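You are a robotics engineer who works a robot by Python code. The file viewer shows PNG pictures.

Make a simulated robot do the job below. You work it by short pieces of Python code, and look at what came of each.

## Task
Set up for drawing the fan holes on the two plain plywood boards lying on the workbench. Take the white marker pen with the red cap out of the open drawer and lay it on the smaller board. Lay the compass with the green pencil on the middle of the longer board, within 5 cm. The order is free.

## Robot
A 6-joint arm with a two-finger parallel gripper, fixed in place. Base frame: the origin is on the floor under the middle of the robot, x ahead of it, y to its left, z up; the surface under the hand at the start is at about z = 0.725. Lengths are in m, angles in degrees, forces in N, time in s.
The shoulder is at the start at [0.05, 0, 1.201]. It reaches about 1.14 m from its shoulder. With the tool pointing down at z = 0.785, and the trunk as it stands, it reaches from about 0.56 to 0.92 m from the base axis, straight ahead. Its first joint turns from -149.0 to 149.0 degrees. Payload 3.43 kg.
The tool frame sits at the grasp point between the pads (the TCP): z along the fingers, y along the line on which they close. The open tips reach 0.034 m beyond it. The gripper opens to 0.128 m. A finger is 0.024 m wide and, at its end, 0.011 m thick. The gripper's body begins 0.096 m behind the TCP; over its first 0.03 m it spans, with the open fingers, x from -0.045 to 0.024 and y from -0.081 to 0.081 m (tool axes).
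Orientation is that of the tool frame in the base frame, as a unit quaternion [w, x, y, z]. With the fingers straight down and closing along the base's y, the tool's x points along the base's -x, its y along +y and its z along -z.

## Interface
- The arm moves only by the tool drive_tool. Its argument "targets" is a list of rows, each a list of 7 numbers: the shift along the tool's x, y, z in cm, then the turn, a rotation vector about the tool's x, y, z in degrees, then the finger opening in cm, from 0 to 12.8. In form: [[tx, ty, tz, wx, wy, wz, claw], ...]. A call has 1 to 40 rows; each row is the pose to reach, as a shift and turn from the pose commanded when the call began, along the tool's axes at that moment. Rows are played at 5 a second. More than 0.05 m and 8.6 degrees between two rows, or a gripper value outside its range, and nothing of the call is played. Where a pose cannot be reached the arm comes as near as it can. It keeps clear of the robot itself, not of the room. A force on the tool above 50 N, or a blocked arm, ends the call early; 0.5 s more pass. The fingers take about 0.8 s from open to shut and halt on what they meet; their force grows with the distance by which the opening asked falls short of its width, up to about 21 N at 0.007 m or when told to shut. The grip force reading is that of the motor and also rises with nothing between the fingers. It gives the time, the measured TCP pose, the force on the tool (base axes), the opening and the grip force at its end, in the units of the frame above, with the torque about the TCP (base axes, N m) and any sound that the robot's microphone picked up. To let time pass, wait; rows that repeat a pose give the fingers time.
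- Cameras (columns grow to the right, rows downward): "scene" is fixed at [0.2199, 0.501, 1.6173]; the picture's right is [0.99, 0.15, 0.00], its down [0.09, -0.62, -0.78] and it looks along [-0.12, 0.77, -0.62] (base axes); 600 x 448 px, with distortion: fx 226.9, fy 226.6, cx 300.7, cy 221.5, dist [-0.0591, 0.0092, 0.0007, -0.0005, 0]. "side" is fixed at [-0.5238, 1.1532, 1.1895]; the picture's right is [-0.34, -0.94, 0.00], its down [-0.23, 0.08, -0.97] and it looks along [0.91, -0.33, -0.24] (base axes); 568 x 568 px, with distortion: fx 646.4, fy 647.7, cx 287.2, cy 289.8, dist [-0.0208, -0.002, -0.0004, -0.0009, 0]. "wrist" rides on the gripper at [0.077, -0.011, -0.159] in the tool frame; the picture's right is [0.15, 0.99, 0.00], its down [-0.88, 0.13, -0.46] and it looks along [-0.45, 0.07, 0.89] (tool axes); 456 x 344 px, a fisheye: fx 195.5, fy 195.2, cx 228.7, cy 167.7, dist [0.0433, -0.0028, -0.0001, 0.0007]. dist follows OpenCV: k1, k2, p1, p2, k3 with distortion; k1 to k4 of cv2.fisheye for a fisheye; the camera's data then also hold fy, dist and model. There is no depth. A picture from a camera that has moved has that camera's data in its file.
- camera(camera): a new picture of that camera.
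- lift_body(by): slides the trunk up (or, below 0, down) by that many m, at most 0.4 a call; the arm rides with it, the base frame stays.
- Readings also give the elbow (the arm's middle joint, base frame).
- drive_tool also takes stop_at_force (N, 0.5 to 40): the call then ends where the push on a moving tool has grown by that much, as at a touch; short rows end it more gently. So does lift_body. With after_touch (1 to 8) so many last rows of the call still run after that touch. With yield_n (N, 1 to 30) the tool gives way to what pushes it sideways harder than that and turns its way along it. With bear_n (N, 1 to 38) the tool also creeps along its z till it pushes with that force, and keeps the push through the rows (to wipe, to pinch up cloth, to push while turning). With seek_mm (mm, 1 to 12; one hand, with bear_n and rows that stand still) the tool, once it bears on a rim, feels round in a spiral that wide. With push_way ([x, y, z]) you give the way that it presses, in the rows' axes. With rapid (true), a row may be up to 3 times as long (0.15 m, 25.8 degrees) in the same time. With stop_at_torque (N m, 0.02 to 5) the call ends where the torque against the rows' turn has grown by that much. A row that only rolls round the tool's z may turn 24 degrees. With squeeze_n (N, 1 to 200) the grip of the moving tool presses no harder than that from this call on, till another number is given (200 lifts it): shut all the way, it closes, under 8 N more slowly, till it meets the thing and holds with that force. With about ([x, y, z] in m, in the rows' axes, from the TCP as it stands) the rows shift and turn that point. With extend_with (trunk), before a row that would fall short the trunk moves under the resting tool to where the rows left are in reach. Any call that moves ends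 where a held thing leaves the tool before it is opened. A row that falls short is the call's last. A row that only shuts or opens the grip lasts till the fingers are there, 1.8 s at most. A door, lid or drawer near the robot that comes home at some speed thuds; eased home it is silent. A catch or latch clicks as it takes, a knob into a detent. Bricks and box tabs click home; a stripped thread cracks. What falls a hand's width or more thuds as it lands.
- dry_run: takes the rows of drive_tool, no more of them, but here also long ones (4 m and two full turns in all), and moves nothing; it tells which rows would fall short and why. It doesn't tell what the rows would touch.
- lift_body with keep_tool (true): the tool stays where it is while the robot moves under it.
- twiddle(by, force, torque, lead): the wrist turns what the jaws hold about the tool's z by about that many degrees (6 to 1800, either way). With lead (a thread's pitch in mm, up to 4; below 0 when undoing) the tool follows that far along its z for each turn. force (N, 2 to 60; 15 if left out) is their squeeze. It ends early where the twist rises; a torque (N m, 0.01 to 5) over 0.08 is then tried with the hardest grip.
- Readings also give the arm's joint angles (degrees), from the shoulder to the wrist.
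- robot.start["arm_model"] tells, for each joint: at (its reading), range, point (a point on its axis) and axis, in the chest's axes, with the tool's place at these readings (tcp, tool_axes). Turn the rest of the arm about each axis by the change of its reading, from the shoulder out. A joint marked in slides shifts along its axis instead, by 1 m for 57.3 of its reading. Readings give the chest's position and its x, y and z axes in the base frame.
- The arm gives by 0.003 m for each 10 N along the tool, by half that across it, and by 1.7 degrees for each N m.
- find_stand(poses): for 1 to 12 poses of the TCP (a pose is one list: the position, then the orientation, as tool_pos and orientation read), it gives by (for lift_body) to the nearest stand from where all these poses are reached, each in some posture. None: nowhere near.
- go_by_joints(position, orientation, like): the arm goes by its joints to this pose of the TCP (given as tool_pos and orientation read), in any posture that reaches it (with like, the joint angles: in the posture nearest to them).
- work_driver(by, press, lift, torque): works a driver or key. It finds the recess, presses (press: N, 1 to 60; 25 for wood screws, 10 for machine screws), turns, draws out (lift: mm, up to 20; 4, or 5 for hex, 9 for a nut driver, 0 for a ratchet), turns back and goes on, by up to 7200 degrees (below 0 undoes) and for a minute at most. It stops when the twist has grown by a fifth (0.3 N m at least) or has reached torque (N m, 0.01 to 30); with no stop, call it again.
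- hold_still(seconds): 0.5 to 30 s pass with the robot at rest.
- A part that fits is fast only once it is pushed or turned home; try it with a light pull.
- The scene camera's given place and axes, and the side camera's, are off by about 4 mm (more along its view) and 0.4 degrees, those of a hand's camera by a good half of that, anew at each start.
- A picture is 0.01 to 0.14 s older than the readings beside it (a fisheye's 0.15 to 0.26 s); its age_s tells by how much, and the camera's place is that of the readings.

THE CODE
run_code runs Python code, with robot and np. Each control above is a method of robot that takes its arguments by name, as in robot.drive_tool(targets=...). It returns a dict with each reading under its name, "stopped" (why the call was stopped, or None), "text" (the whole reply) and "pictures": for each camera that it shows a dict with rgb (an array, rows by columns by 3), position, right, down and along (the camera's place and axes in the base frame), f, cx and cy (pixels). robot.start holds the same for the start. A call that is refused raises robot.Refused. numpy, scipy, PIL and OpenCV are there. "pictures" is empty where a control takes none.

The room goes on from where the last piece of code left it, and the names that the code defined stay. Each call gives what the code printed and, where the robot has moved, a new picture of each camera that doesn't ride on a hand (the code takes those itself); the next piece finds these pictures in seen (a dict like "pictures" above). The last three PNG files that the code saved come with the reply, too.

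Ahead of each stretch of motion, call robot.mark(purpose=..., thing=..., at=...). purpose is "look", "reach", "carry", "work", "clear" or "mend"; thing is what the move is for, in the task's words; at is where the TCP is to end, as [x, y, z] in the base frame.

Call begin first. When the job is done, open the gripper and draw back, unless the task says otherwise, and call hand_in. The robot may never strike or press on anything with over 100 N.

Request:
begin()

```text
The code runs in /workdir/runs/start0.
t: 0.0
tool_pos: [-0.0947, 0.8168, 1.1639]
orientation: [0.0, 0.0, 1.0, 0.001]
wrist_force: [-0.3, -0.5, -0.6]
wrist_torque: [-0.01, 0.01, 0.0]
gripper_width: 0.1278
gripper_force: 0.1
joint angles: [-100.1, 104.1, 0.0, 19.2, 0.0, -104.1, 100.1]
elbow: [-0.0745, 0.7213, 1.3868]
trunk travel left (down, up): [-0.676, 0.034]
chest position: [-0.0007, 0.0007, 1.2014]
chest axes: [[1.0, 0.0, 0.0003], [0.0, 1.0, -0.0001], [-0.0003, 0.0001, 1.0]]
at 0 s; pictures: scene, side
```

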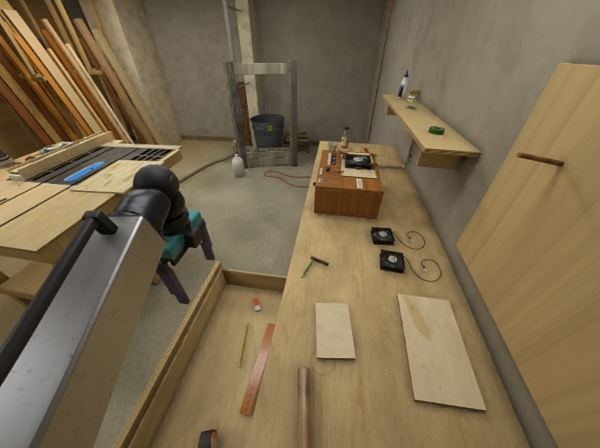

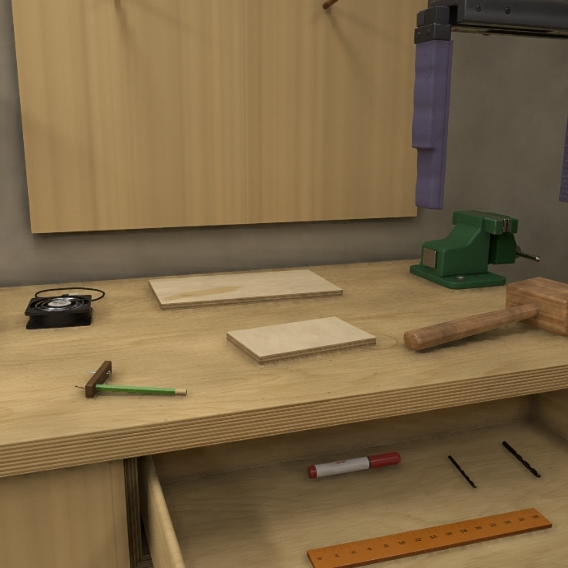

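```python
from PIL import Image
import cv2, json
print(robot.start.keys())
print(robot.start['text'])
print(robot.start['arm_model'])
P={}
for c in ['scene','side','wrist']:
    r=robot.camera(camera=c); p=r['pictures'][c]; P[c]=p
    print(c,{k:v for k,v in p.items() if k!='rgb'})
    im=Image.fromarray(p['rgb']); im.resize((im.width*2,im.height*2),Image.LANCZOS).save(c+'.png')
```

```text
dict_keys(['stopped', 'text', 't', 'tool_pos', 'orientation', 'wrist_force', 'wrist_torque', 'gripper_width', 'gripper_force', 'joint angles', 'elbow', 'trunk travel left (down, up)', 'chest position', 'chest axes', 'pictures', 'arm_model'])
t: 0.0
tool_pos: [-0.0947, 0.8168, 1.1639]
orientation: [0.0, 0.0, 1.0, 0.001]
wrist_force: [-0.3, -0.5, -0.6]
wrist_torque: [-0.01, 0.01, 0.0]
gripper_width: 0.1278
gripper_force: 0.1
joint angles: [-100.1, 104.1, 0.0, 19.2, 0.0, -104.1, 100.1]
elbow: [-0.0745, 0.7213, 1.3868]
trunk travel left (down, up): [-0.676, 0.034]
chest position: [-0.0007, 0.0007, 1.2014]
chest axes: [[1.0, 0.0, 0.0003], [0.0, 1.0, -0.0001], [-0.0003, 0.0001, 1.0]]
{'at': [-100.06, 104.14, 0.0, 19.19, 0.0, -104.13, 100.06], 'range': [[-147.0, 147.0], [38.0, 138.0], [0.0, 0.0], [0.0, 22.0], [-164.0, 164.0], [-115.0, 115.0], [-172.0, 172.0]], 'point': [[0.0503, -0.0001, -0.1299], [0.0503, -0.0001, 0.0001], [-0.0174, 0.3818, 0.0979], [-0.0776, 0.7208, 0.1846], [-0.0776, 0.7208, 0.1846], [-0.0945, 0.8162, 0.2091], [-0.0945, 0.8163, 0.1441]], 'axis': [[-0.0003, 0.0001, -1.0], [0.9846, 0.1747, -0.0002], [0.0, 0.0, 0.0], [-0.1694, 0.9548, 0.2444], [-0.1694, 0.9548, 0.2444], [0.9846, 0.1747, -0.0002], [-0.0002, 0.0002, -1.0]], 'slides': [False, False, False, True, False, False, False], 'tcp': [-0.0946, 0.8163, -0.0369], 'tool_axes': [[-1.0, 0.0, 0.0002], [0.0, 1.0, 0.0002], [-0.0002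, 0.0002, -1.0]]}
scene {'position': array([0.2199, 0.501 , 1.6173]), 'right': array([0.9889, 0.1486, 0.    ]), 'down': array([ 0.0928, -0.6177, -0.7809]), 'along': array([-0.116 ,  0.7723, -0.6246]), 'f': 226.9, 'cx': 300.7, 'cy': 221.5, 'fy': 226.6, 'dist': array([-0.0591,  0.0092,  0.0007, -0.0005,  0.    ]), 'model': 'radial', 'age_s': 0.042}
side {'position': array([-0.5238,  1.1532,  1.1895]), 'right': array([-0.3371, -0.9415,  0.    ]), 'down': array([-0.2279,  0.0816, -0.9703]), 'along': array([ 0.9135, -0.327 , -0.242 ]), 'f': 646.4, 'cx': 287.2, 'cy': 289.8, 'fy': 647.7, 'dist': array([-0.0208, -0.002 , -0.0004, -0.0009,  0.    ]), 'model': 'radial', 'age_s': 0.049}
wrist {'position': array([-0.1704,  0.8059,  1.3237]), 'right': array([-1.457e-01,  9.893e-01,  3.000e-04]), 'down': array([0.8801, 0.1294, 0.4569]), 'along': array([ 0.452 ,  0.0668, -0.8895]), 'f': 195.5, 'cx': 228.7, 'cy': 167.7, 'fy': 195.2, 'dist': array([ 0.0433, -0.0028, -0.0001,  0.0007]), 'model': 'fisheye', 'age_s': 0.227}
at 0 s; pictures: scene.png, side.png, wrist.png
```

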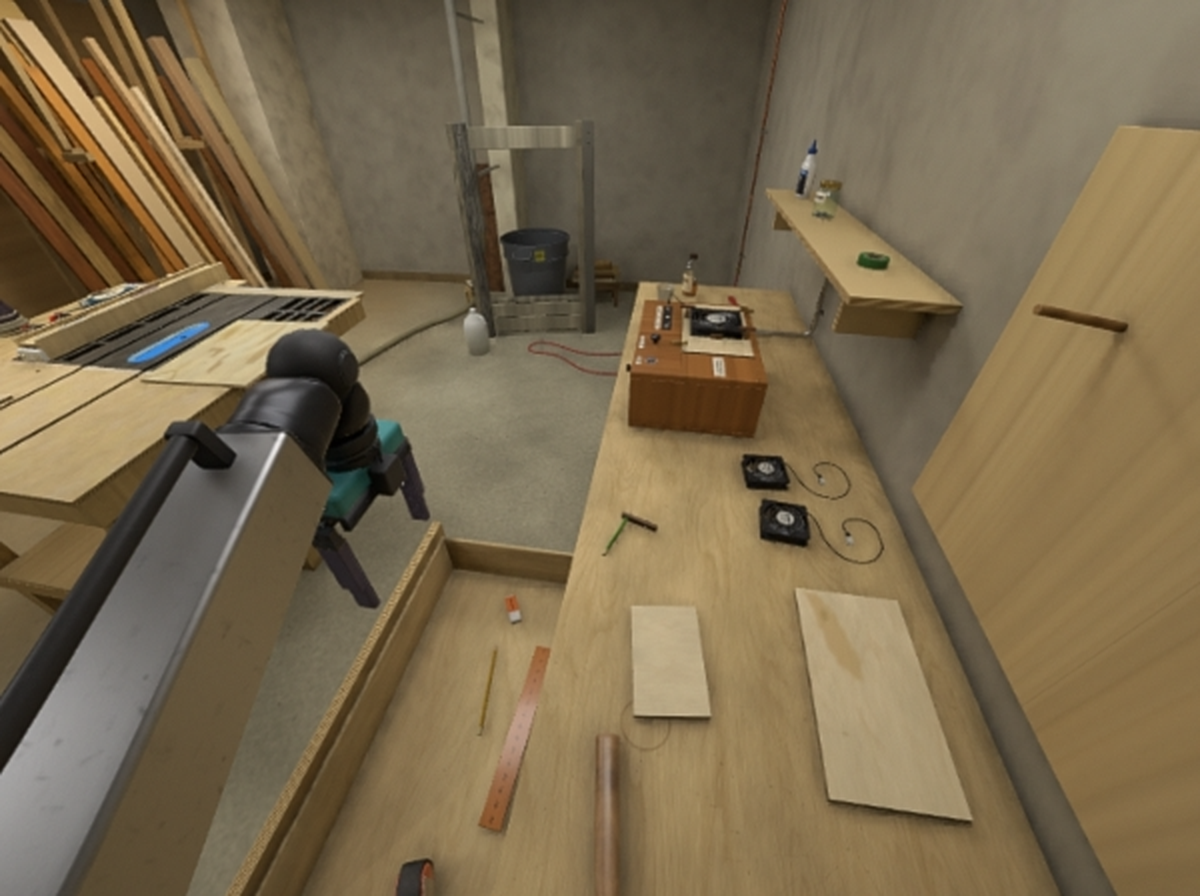

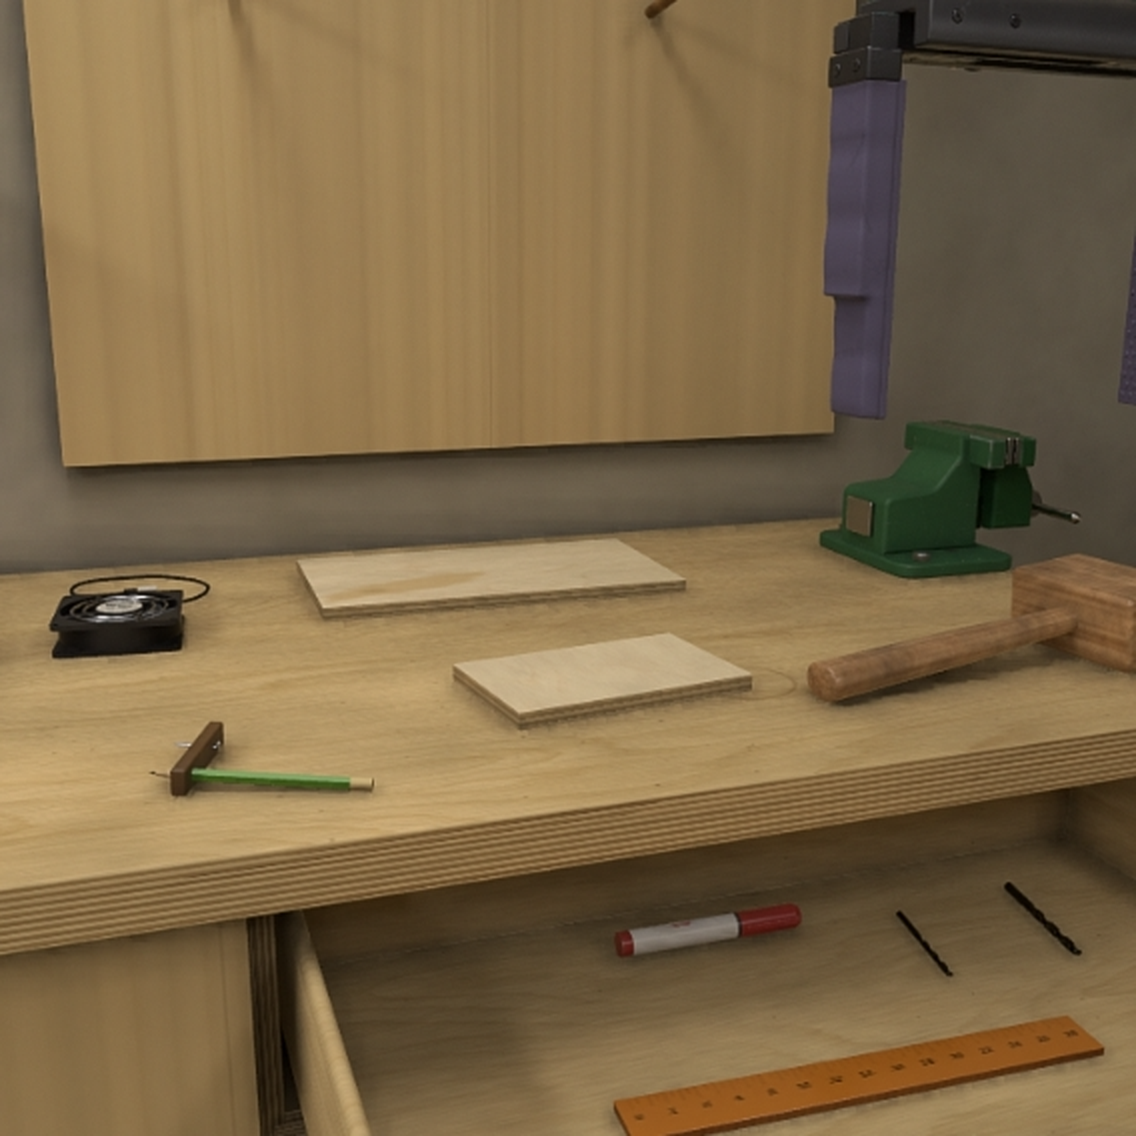

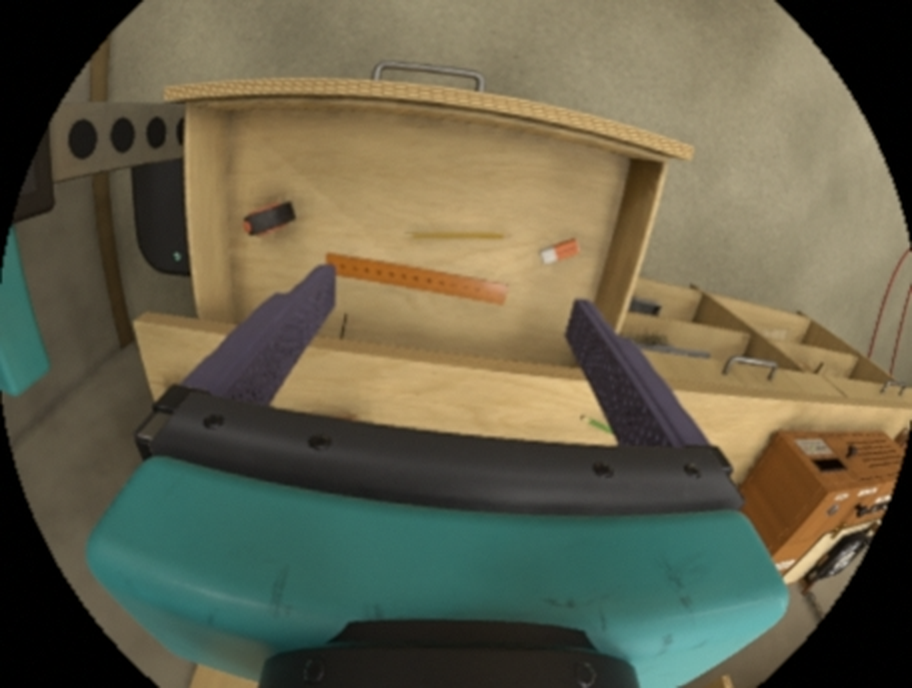

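```python
from scipy.spatial.transform import Rotation as Rot
def K(p): return np.array([[p['f'],0,p['cx']],[0,p['fy'],p['cy']],[0,0,1.]])
def Rc(p): return np.array([p['right'],p['down'],p['along']]).T
def ray(p,uv):
    uv=np.array(uv,float).reshape(1,1,2)
    if p['model']=='fisheye': n=cv2.fisheye.undistortPoints(uv,K(p),np.array(p['dist']))
    else: n=cv2.undistortPointsIter(uv,K(p),np.array(p['dist']),None,None,(3,100,1e-9))
    d=Rc(p)@np.array([*n.ravel(),1]); return np.array(p['position']),d/np.linalg.norm(d)
def proj(p,X):
    X=np.atleast_2d(np.array(X,float)); c=(X-p['position'])@Rc(p)
    if p['model']=='fisheye':
        r=np.hypot(c[:,0],c[:,1]); th=np.arctan2(r,c[:,2]); k=p['dist']
        td=th*(1+k[0]*th**2+k[1]*th**4+k[2]*th**6+k[3]*th**8)
        return np.c_[p['f']*td*c[:,0]/r+p['cx'],p['fy']*td*c[:,1]/r+p['cy']]
    return cv2.projectPoints(c,np.zeros(3),np.zeros(3),K(p),np.array(p['dist']))[0].reshape(-1,2)
def onz(p,uv,z):
    o,d=ray(p,uv); return o+d*(z-o[2])/d[2]
def onx(p,uv,x):
    o,d=ray(p,uv); return o+d*(x-o[0])/d[0]
def tri(*obs):
    A=np.zeros((3,3));b=np.zeros(3);rs=[ray(p,uv) for p,uv in obs]
    for o,d in rs:
        M=np.eye(3)-np.outer(d,d);A+=M;b+=M@o
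    X=np.linalg.solve(A,b)
    return X.round(4),[round(np.linalg.norm(np.cross(X-o,d)),4) for o,d in rs]
from PIL import ImageDraw
def crop(p,box,s,name,pts=None):
    im=Image.fromarray(p['rgb']).crop(box); im=im.resize((im.width*s,im.height*s),Image.BICUBIC)
    d=ImageDraw.Draw(im)
    st=10 if s>=6 else 20
    for u in range((box[0]//st+1)*st,box[2],st):
        x=(u-box[0]+.5)*s; d.line([x,0,x,6],fill='cyan'); d.text((x-8,8),str(u),fill='cyan')
    for v in range((box[1]//st+1)*st,box[3],st):
        y=(v-box[1]+.5)*s; d.line([0,y,6,y],fill='cyan'); d.text((8,y-5),str(v),fill='cyan')
    if pts is not None:
        for u,v in pts:
            x=(u-box[0]+.5)*s;y=(v-box[1]+.5)*s; d.ellipse([x-2,y-2,x+2,y+2],fill='blue')
    im.save(name)
crop(P['scene'],(190,240,370,448),6,'a.png')
crop(P['side'],(290,380,568,568),5,'b.png')
crop(P['side'],(60,300,280,420),6,'c.png')
```

```text
at 0 s; pictures: a.png, b.png, c.png
```

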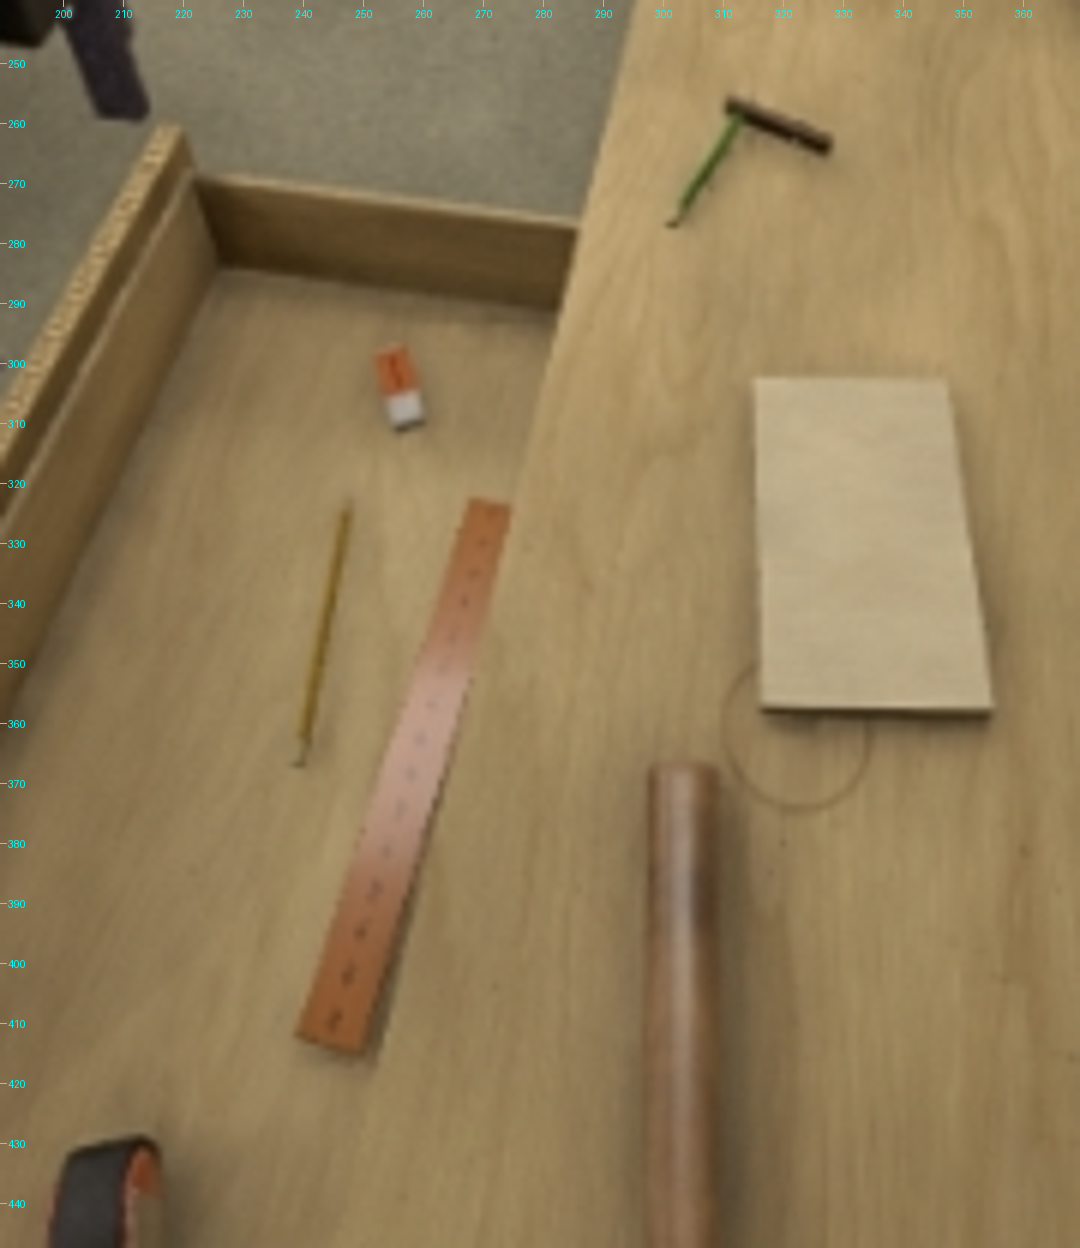

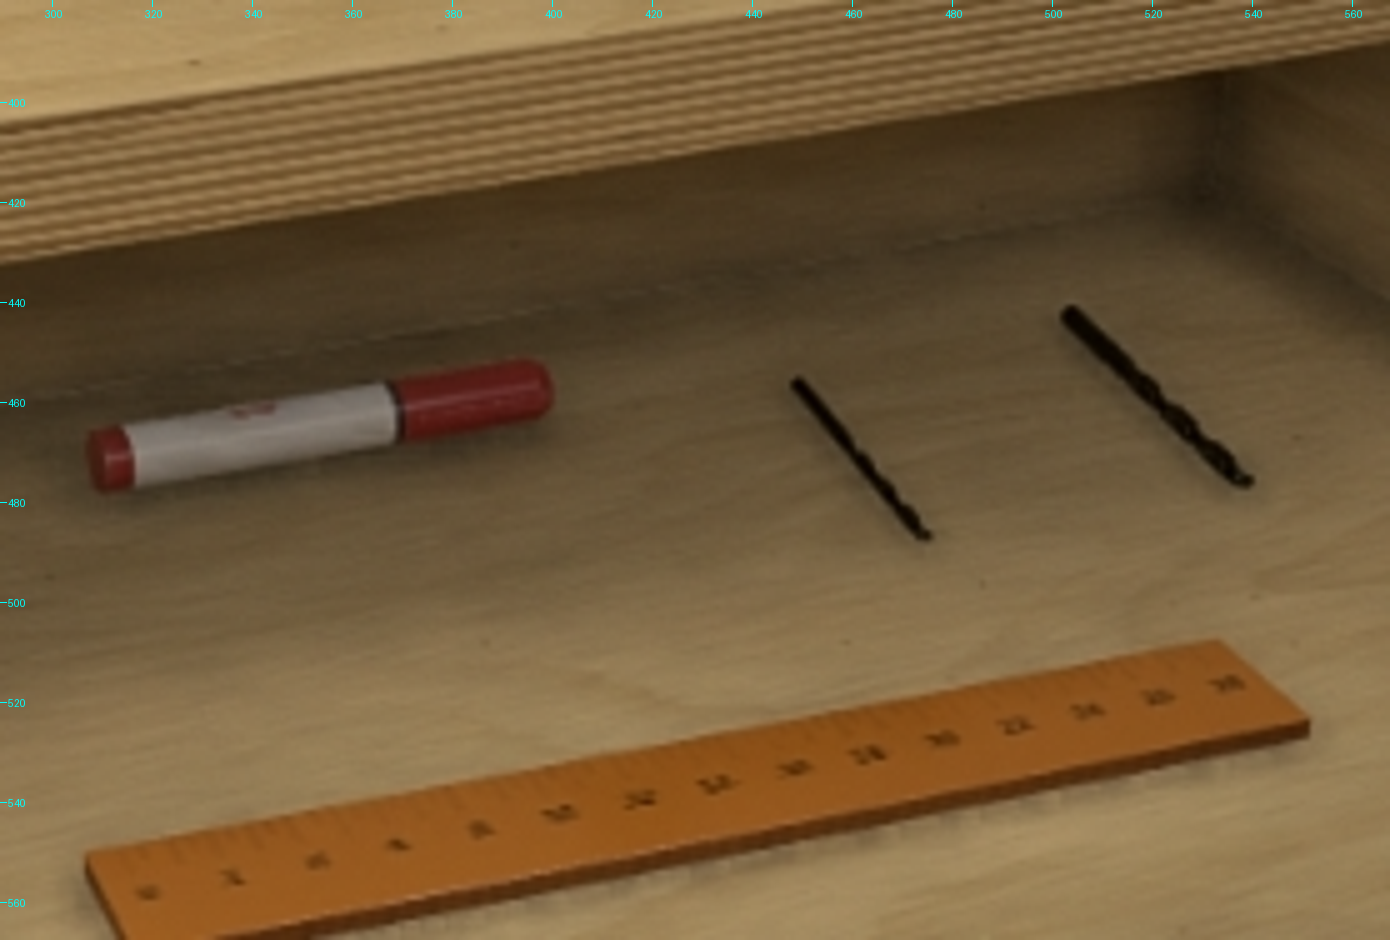

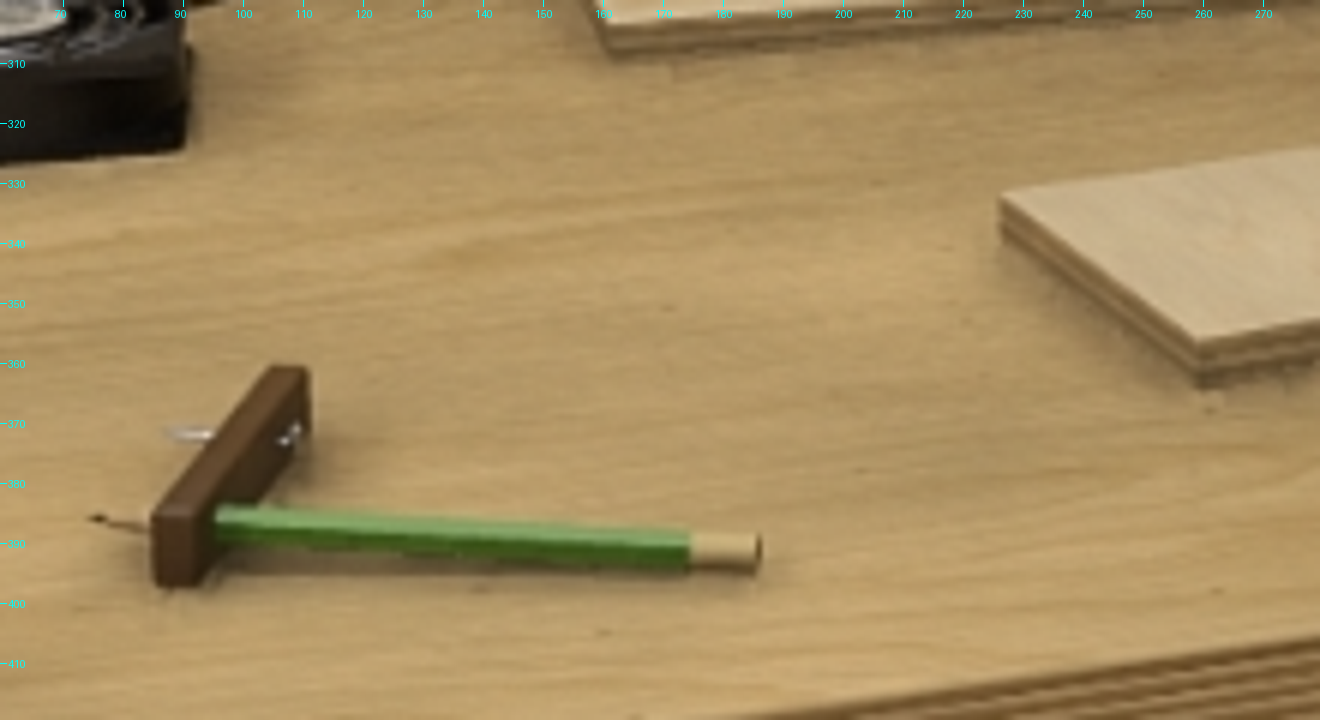

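```python
S,D,W=P['scene'],P['side'],P['wrist']
print('small board')
for a,b in [((315,302.5),(259,356.5)),((347.3,302.7),(226.3,332)),((355,357.3),(334,316.5)),((316.3,357),(375.5,337.5))]:
    print(tri((S,a),(D,b)))
print('long board')
for a,b in [((398,294.3),(161,305)),((449,300),(148,280)),((485.5,410),(308.5,269)),((414,399.5),(342.5,289))]:
    print(tri((S,a),(D,b)))
print('compass')
for a,b in [((301.5,276.7),(186,392)),((310.8,256.3),(88.5,385)),((327.8,263),(107.5,360.7))]:
    print(tri((S,a),(D,b)))
print('ruler')
for a,b,c in [((274.7,323.5),(306.5,550),(252.5,151.5)),((249.5,414.5),(533,507.5),(162.5,136)),((238.7,412),(551.3,523),(163.3,126.5))]:
    print(tri((S,a),(D,b)),tri((S,a),(D,b),(W,c)))
crop(W,(60,20,380,220),4,'a.png')
crop(D,(0,380,300,568),4,'b.png')
```

```text
small board
(array([0.2037, 0.932 , 0.9159]), [np.float64(0.0021), np.float64(0.0021)])
(array([0.3135, 0.9458, 0.9166]), [np.float64(0.0027), np.float64(0.0027)])
(array([0.3355, 0.7725, 0.9151]), [np.float64(0.0021), np.float64(0.0021)])
(array([0.2255, 0.7588, 0.9141]), [np.float64(0.0016), np.float64(0.0016)])
long board
(array([0.4954, 1.0069, 0.9138]), [np.float64(0.002), np.float64(0.002)])
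(array([0.6717, 1.0035, 0.9167]), [np.float64(0.0025), np.float64(0.0025)])
(array([0.6606, 0.6855, 0.9161]), [np.float64(0.0019), np.float64(0.0019)])
(array([0.4848, 0.6893, 0.9154]), [np.float64(0.0007), np.float64(0.0007)])
compass
(array([0.1409, 1.0369, 0.9094]), [np.float64(0.0034), np.float64(0.0034)])
(array([0.1655, 1.1372, 0.9214]), [np.float64(0.0022), np.float64(0.0022)])
(array([0.2369, 1.1114, 0.9213]), [np.float64(0.0022), np.float64(0.0022)])
ruler
(array([0.0514, 0.9247, 0.7406]), [np.float64(0.0001), np.float64(0.0001)]) (array([0.0538, 0.9217, 0.7406]), [np.float64(0.0034), np.float64(0.0027), np.float64(0.0051)])
(array([0.0412, 0.6269, 0.7342]), [np.float64(0.0007), np.float64(0.0007)]) (array([0.0428, 0.6246, 0.7356]), [np.float64(0.0027), np.float64(0.0026), np.float64(0.0041)])
(array([0.0066, 0.628 , 0.7341]), [np.float64(0.0), np.float64(0.0)]) (array([0.009 , 0.6259, 0.7356]), [np.float64(0.0027), np.float64(0.0029), np.float64(0.0045)])
at 0 s; pictures: a.png, b.png
```

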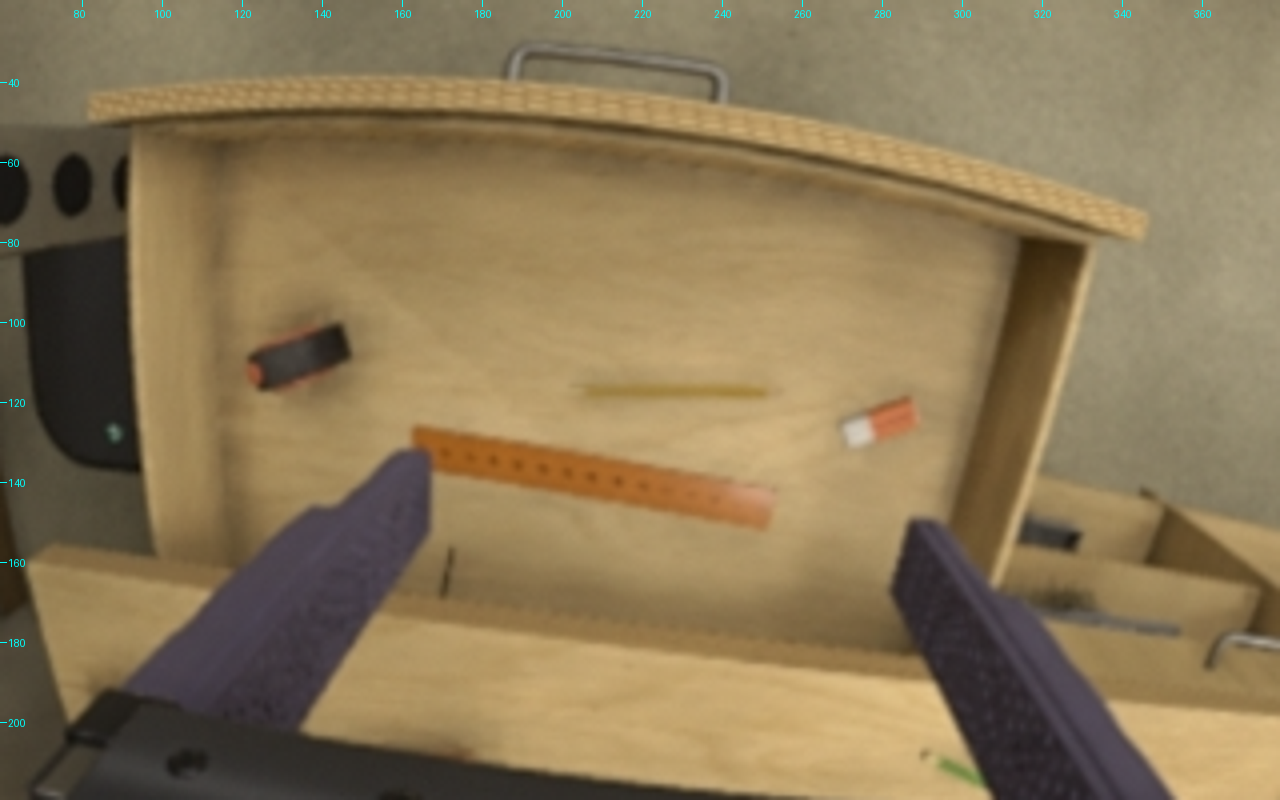

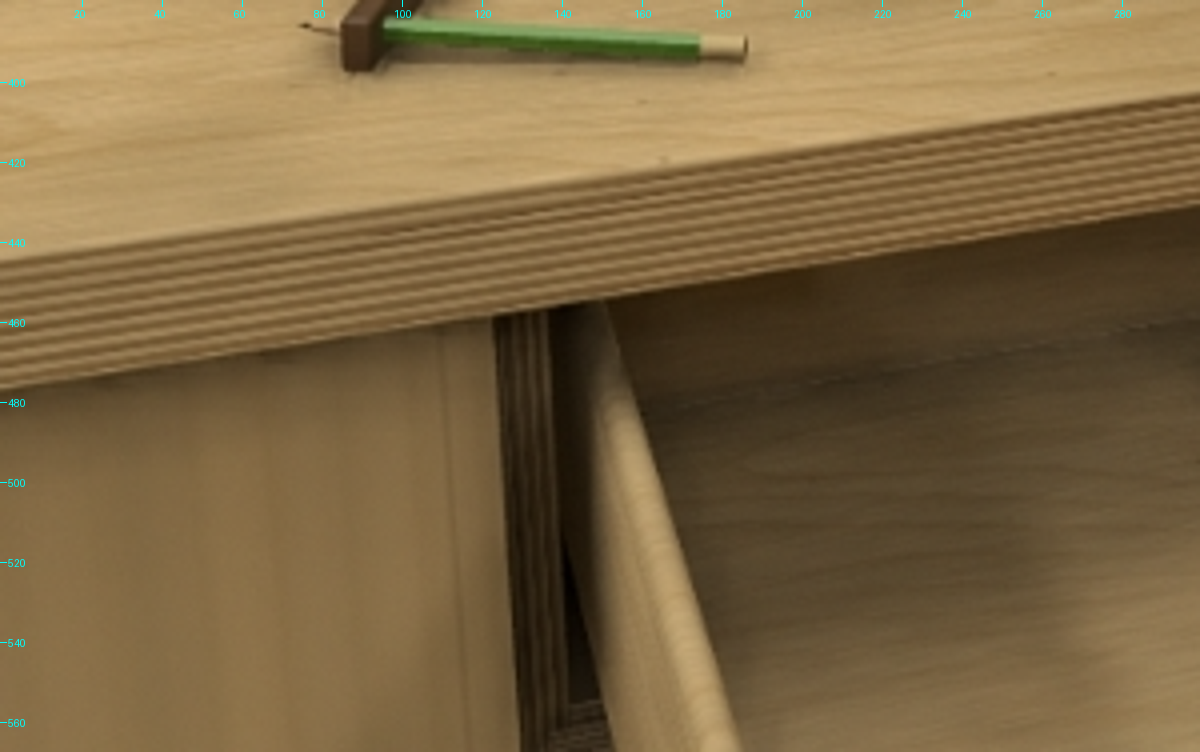

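```python
np.set_printoptions(precision=4,suppress=True,linewidth=150)
print('edge scene'); 
for uv in [(295,240),(286,277),(275,324),(251,430)]: print(onz(S,uv,0.903))
print('edge side')
for uv in [(0,444.5),(150,424),(290,404.5),(460,380.5)]: print(onz(D,uv,0.903))
for uv in [(0,476.5),(150,454),(290,432),(567,388)]: print('bottom',onx(D,uv,0.085))
print('edge wrist')
for uv in [(66,160),(200,180),(270,189),(370,197)]: print(onz(W,uv,0.903))
for z in (0.725,0.73,0.735):
    print('z',z,'marker',onz(D,(309,471.5),z+.009),onz(D,(398.5,456.5),z+.009),'back',onz(D,(300,458.5),z),onz(D,(530,418),z),onz(D,(162,481),z))
    print('drills',onz(D,(449,455.5),z+.003),onz(D,(475,487),z+.003),onz(D,(503,442),z+.003),onz(D,(539,476),z+.003))
print(tri((D,(475,487)),(W,(172.5,156.5))))
print('drawer front corner',tri((S,(219.5,260.5)),(W,(345.5,79.5))),tri((S,(216,260)),(W,(346.5,73))))
print('floor corner',tri((S,(226,283.5)),(W,(314.5,79))))
print('side top',tri((S,(221.5,269)),(W,(332,80.5))))
print(onz(W,(115,56),0.73),onz(W,(82,50),0.85),onz(W,(135,108),0.76), onz(W,(204,117),0.735),onz(W,(252,117),0.735))
```

```text
edge scene
[0.0816 1.2462 0.903 ]
[0.0822 1.0354 0.903 ]
[0.084  0.8448 0.903 ]
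[0.0886 0.5745 0.903 ]
edge side
[0.0849 1.2212 0.903 ]
[0.0822 1.0821 0.903 ]
[0.0794 0.9341 0.903 ]
[0.0754 0.723  0.903 ]
bottom [0.085  1.2246 0.8702]
bottom [0.085  1.0835 0.8687]
bottom [0.085  0.932  0.8679]
bottom [0.085  0.5506 0.8651]
edge wrist
[0.0884 0.3543 0.903 ]
[0.0884 0.771  0.903 ]
[0.0896 0.9532 0.903 ]
[0.0818 1.2976 0.903 ]
z 0.725 marker [0.2177 0.8559 0.734 ] [0.213  0.7198 0.734 ] back [0.271  0.8489 0.725 ] [0.2673 0.4418 0.725 ] [0.2762 1.0478 0.725 ]
drills [0.2    0.6433 0.728 ] [0.1146 0.659  0.728 ] [0.2076 0.5423 0.728 ] [0.1078 0.5594 0.728 ]
z 0.73 marker [0.2096 0.8592 0.739 ] [0.2049 0.7245 0.739 ] back [0.2625 0.8521 0.73  ] [0.2588 0.4495 0.73  ] [0.2676 1.0489 0.73  ]
drills [0.1922 0.6488 0.733 ] [0.1076 0.6644 0.733 ] [0.1997 0.5489 0.733 ] [0.101  0.5658 0.733 ]
z 0.735 marker [0.2015 0.8625 0.744 ] [0.1968 0.7293 0.744 ] back [0.2539 0.8554 0.735 ] [0.2502 0.4571 0.735 ] [0.259 1.05  0.735]
drills [0.1843 0.6544 0.738 ] [0.1007 0.6697 0.738 ] [0.1918 0.5555 0.738 ] [0.0941 0.5723 0.738 ]
(array([0.1202, 0.654 , 0.7236]), [np.float64(0.0005), np.float64(0.0005)])
drawer front corner (array([-0.2191,  1.0826,  0.887 ]), [np.float64(0.0049), np.float64(0.0049)]) (array([-0.2347,  1.0812,  0.8882]), [np.float64(0.0056), np.float64(0.0056)])
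floor corner (array([-0.205 ,  1.054 ,  0.7679]), [np.float64(0.0049), np.float64(0.0049)])
side top (array([-0.2086,  1.0628,  0.8572]), [np.float64(0.0047), np.float64(0.0047)])
[-0.2052  0.4425  0.73  ] [-0.2204  0.406   0.85  ] [-0.0453  0.5354  0.76  ] [-0.0327  0.7502  0.735 ] [-0.0539  0.8951  0.735 ]
at 0 s; pictures: none, as the robot has not moved
```

```python
def q2R(q): return Rot.from_quat([q[1],q[2],q[3],q[0]]).as_matrix()
def R2q(R):
    q=Rot.from_matrix(R).as_quat(); return [q[3],q[0],q[1],q[2]]
p0=np.array(robot.start['tool_pos']);R0=q2R(robot.start['orientation'])
def avg(c,n=6):
    ps=[robot.camera(camera=c)['pictures'][c] for i in range(n)]
    p=dict(ps[-1]); p['rgb']=np.mean([q['rgb'] for q in ps],0).round().astype(np.uint8); return p
S,D,W=avg('scene'),avg('side'),avg('wrist')
pts=[[x,y,z] for x in (-.024,.024) for y in (-.081,.081) for z in (-.096,-.126)]+[[-.045,0,-.126],[0,0,-.181],[0,0,-.246],[0,.064,.034],[0,-.064,.034]]
Xw=p0+np.array(pts)@R0.T
crop(S,(100,150,240,320),7,'a.png',proj(S,Xw))
crop(D,(390,0,568,220),5,'b.png',proj(D,Xw))
crop(W,(0,0,456,344),3,'c.png',proj(W,Xw))
```

```text
at 0 s; pictures: a.png, b.png, c.png
```

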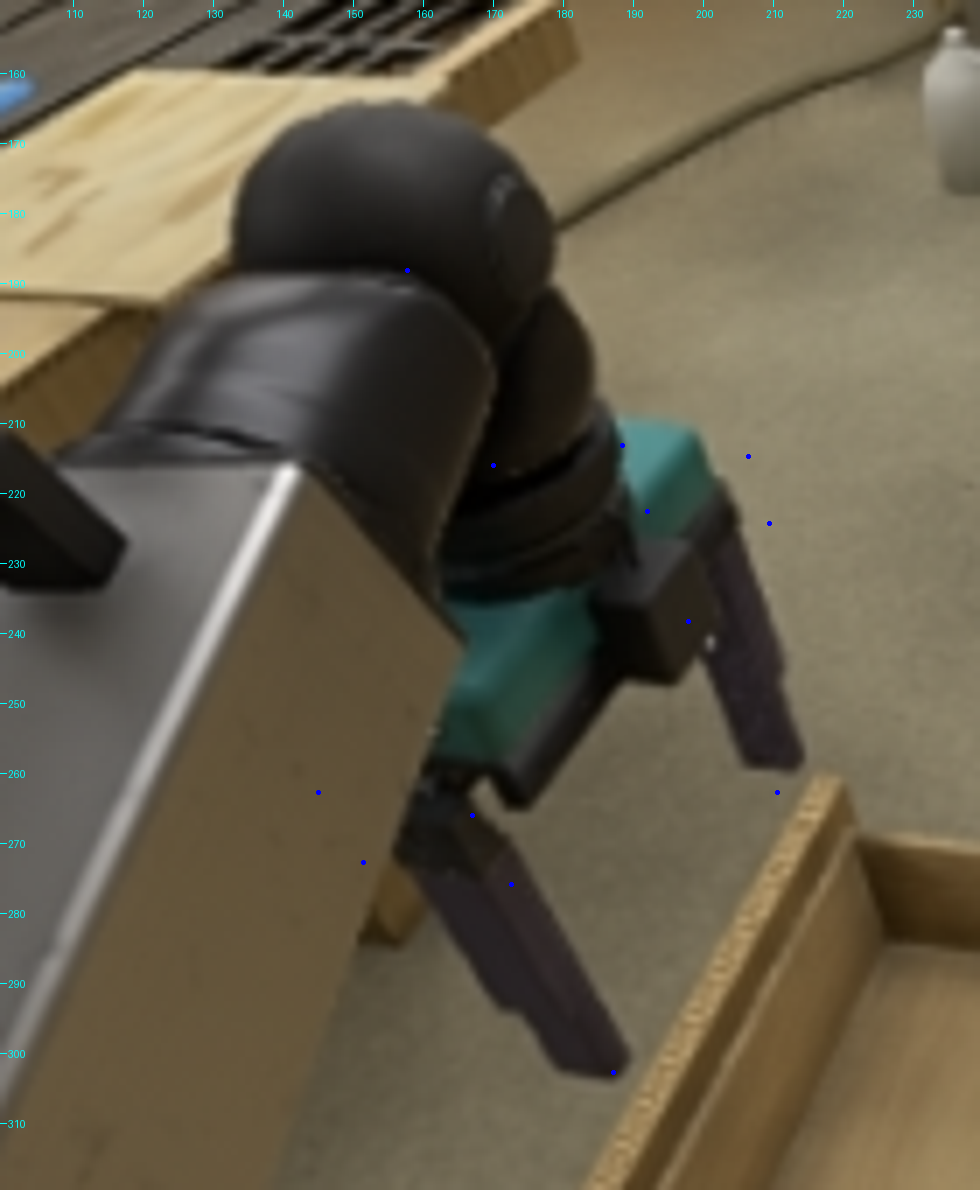

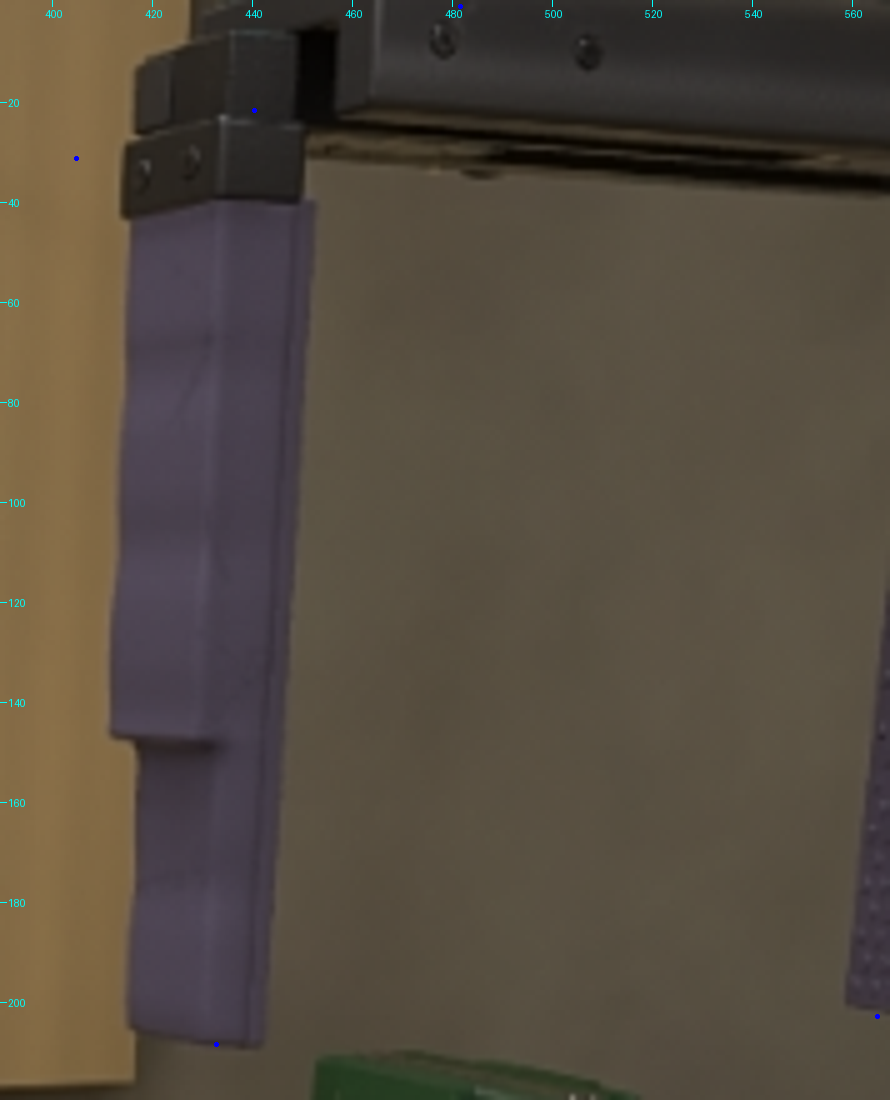

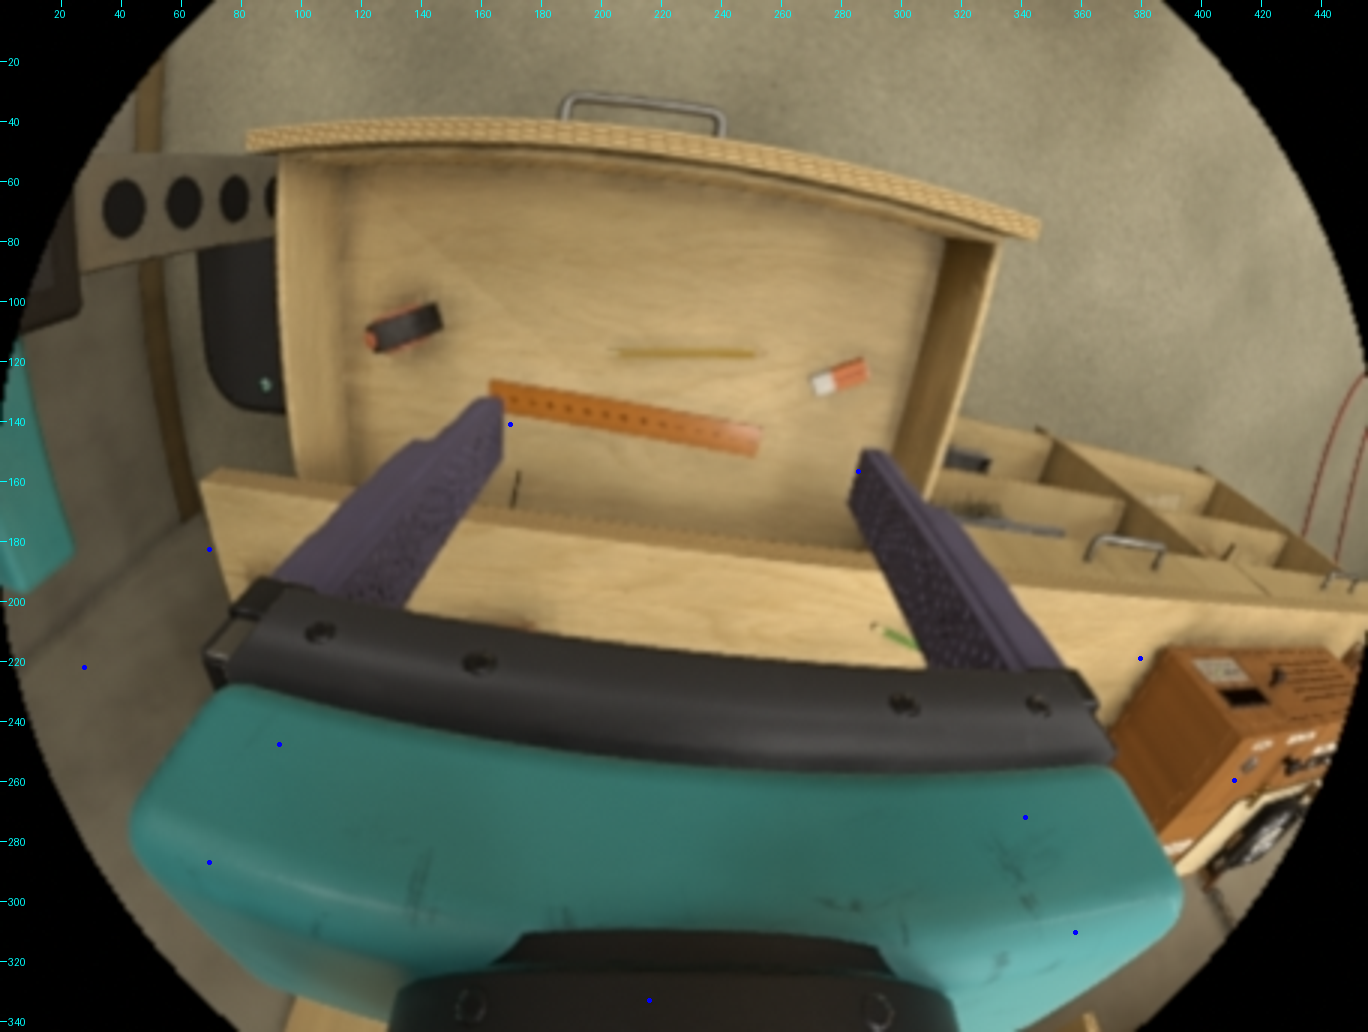

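```python
def tl(X): return (X-p0)@R0
for uv in [(76,228),(44,272),(370,255),(393,300),(174,310),(292,314),(133,330),(315,332),(150,318),(90,198),(355,223)]:
    print(uv,tl(onx(W,uv,p0[0]-0.023)))
for uv in [(198,210.5),(202,218),(167,248),(169,258),(174,265)]:
    print('S',uv,tl(onx(S,uv,p0[0]+0.022)))
for uv in [(190.5,236.5),(195,247.5),(197.5,226.5),(201.5,237)]:
    print('Sbox',uv,tl(onx(S,uv,p0[0]+0.045)))
c=p0+R0@np.array([0,0,-.246])
for uv in [(133,181),(178.5,182),(155,164)]:
    o,d=ray(S,uv); print(np.linalg.norm(np.cross(c-o,d)))
def dl(uv,a,u):
    o,d=ray(S,uv); n=np.cross(d,u); return (a-o)@n/np.linalg.norm(n)
for uv in [(184,200),(188,214),(189.5,224)]: print('cyl',dl(uv,c,np.array([0,0,1.])))
u=np.array([-0.1694, 0.9548, 0.2444])
for uv in [(170,203),(120,199),(165,243),(107,215),(141,216),(105,440),(10,385),(40,280)]: print('arm',dl(uv,c,u))
```

```text
(76, 228) [ 0.023  -0.059  -0.1201]
(44, 272) [ 0.023  -0.059  -0.1409]
(370, 255) [ 0.023   0.0571 -0.1193]
(393, 300) [ 0.023   0.0557 -0.1417]
(174, 310) [ 0.023  -0.017  -0.1401]
(292, 314) [ 0.023   0.0148 -0.1398]
(133, 330) [ 0.023  -0.026  -0.1478]
(315, 332) [ 0.023   0.0206 -0.1461]
(150, 318) [ 0.023  -0.0226 -0.1436]
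(90, 198) [ 0.023  -0.0638 -0.1023]
(355, 223) [ 0.023   0.0608 -0.0984]
S (198, 210.5) [-0.022   0.0594 -0.1542]
S (202, 218) [-0.022   0.0642 -0.1288]
S (167, 248) [-0.022  -0.0606 -0.1533]
S (169, 258) [-0.022  -0.067  -0.1326]
S (174, 265) [-0.022  -0.0645 -0.1093]
Sbox (190.5, 236.5) [-0.045  -0.0182 -0.1475]
Sbox (195, 247.5) [-0.045  -0.0183 -0.1162]
Sbox (197.5, 226.5) [-0.045   0.0116 -0.1492]
Sbox (201.5, 237) [-0.045   0.0119 -0.1187]
0.039643128909547805
0.0373553727926933
0.0435398002564314
cyl -0.03540166317217813
cyl -0.033139632465950274
cyl -0.028799749474907398
arm -0.028674646891854998
arm 0.04115632822151239
arm -0.04514602679724369
arm 0.04474708335856322
arm 0.0036338676082674566
arm -0.055503713862798
arm 0.04155998483203871
arm 0.06811775531406303
at 0 s; pictures: none, as the robot has not moved
```

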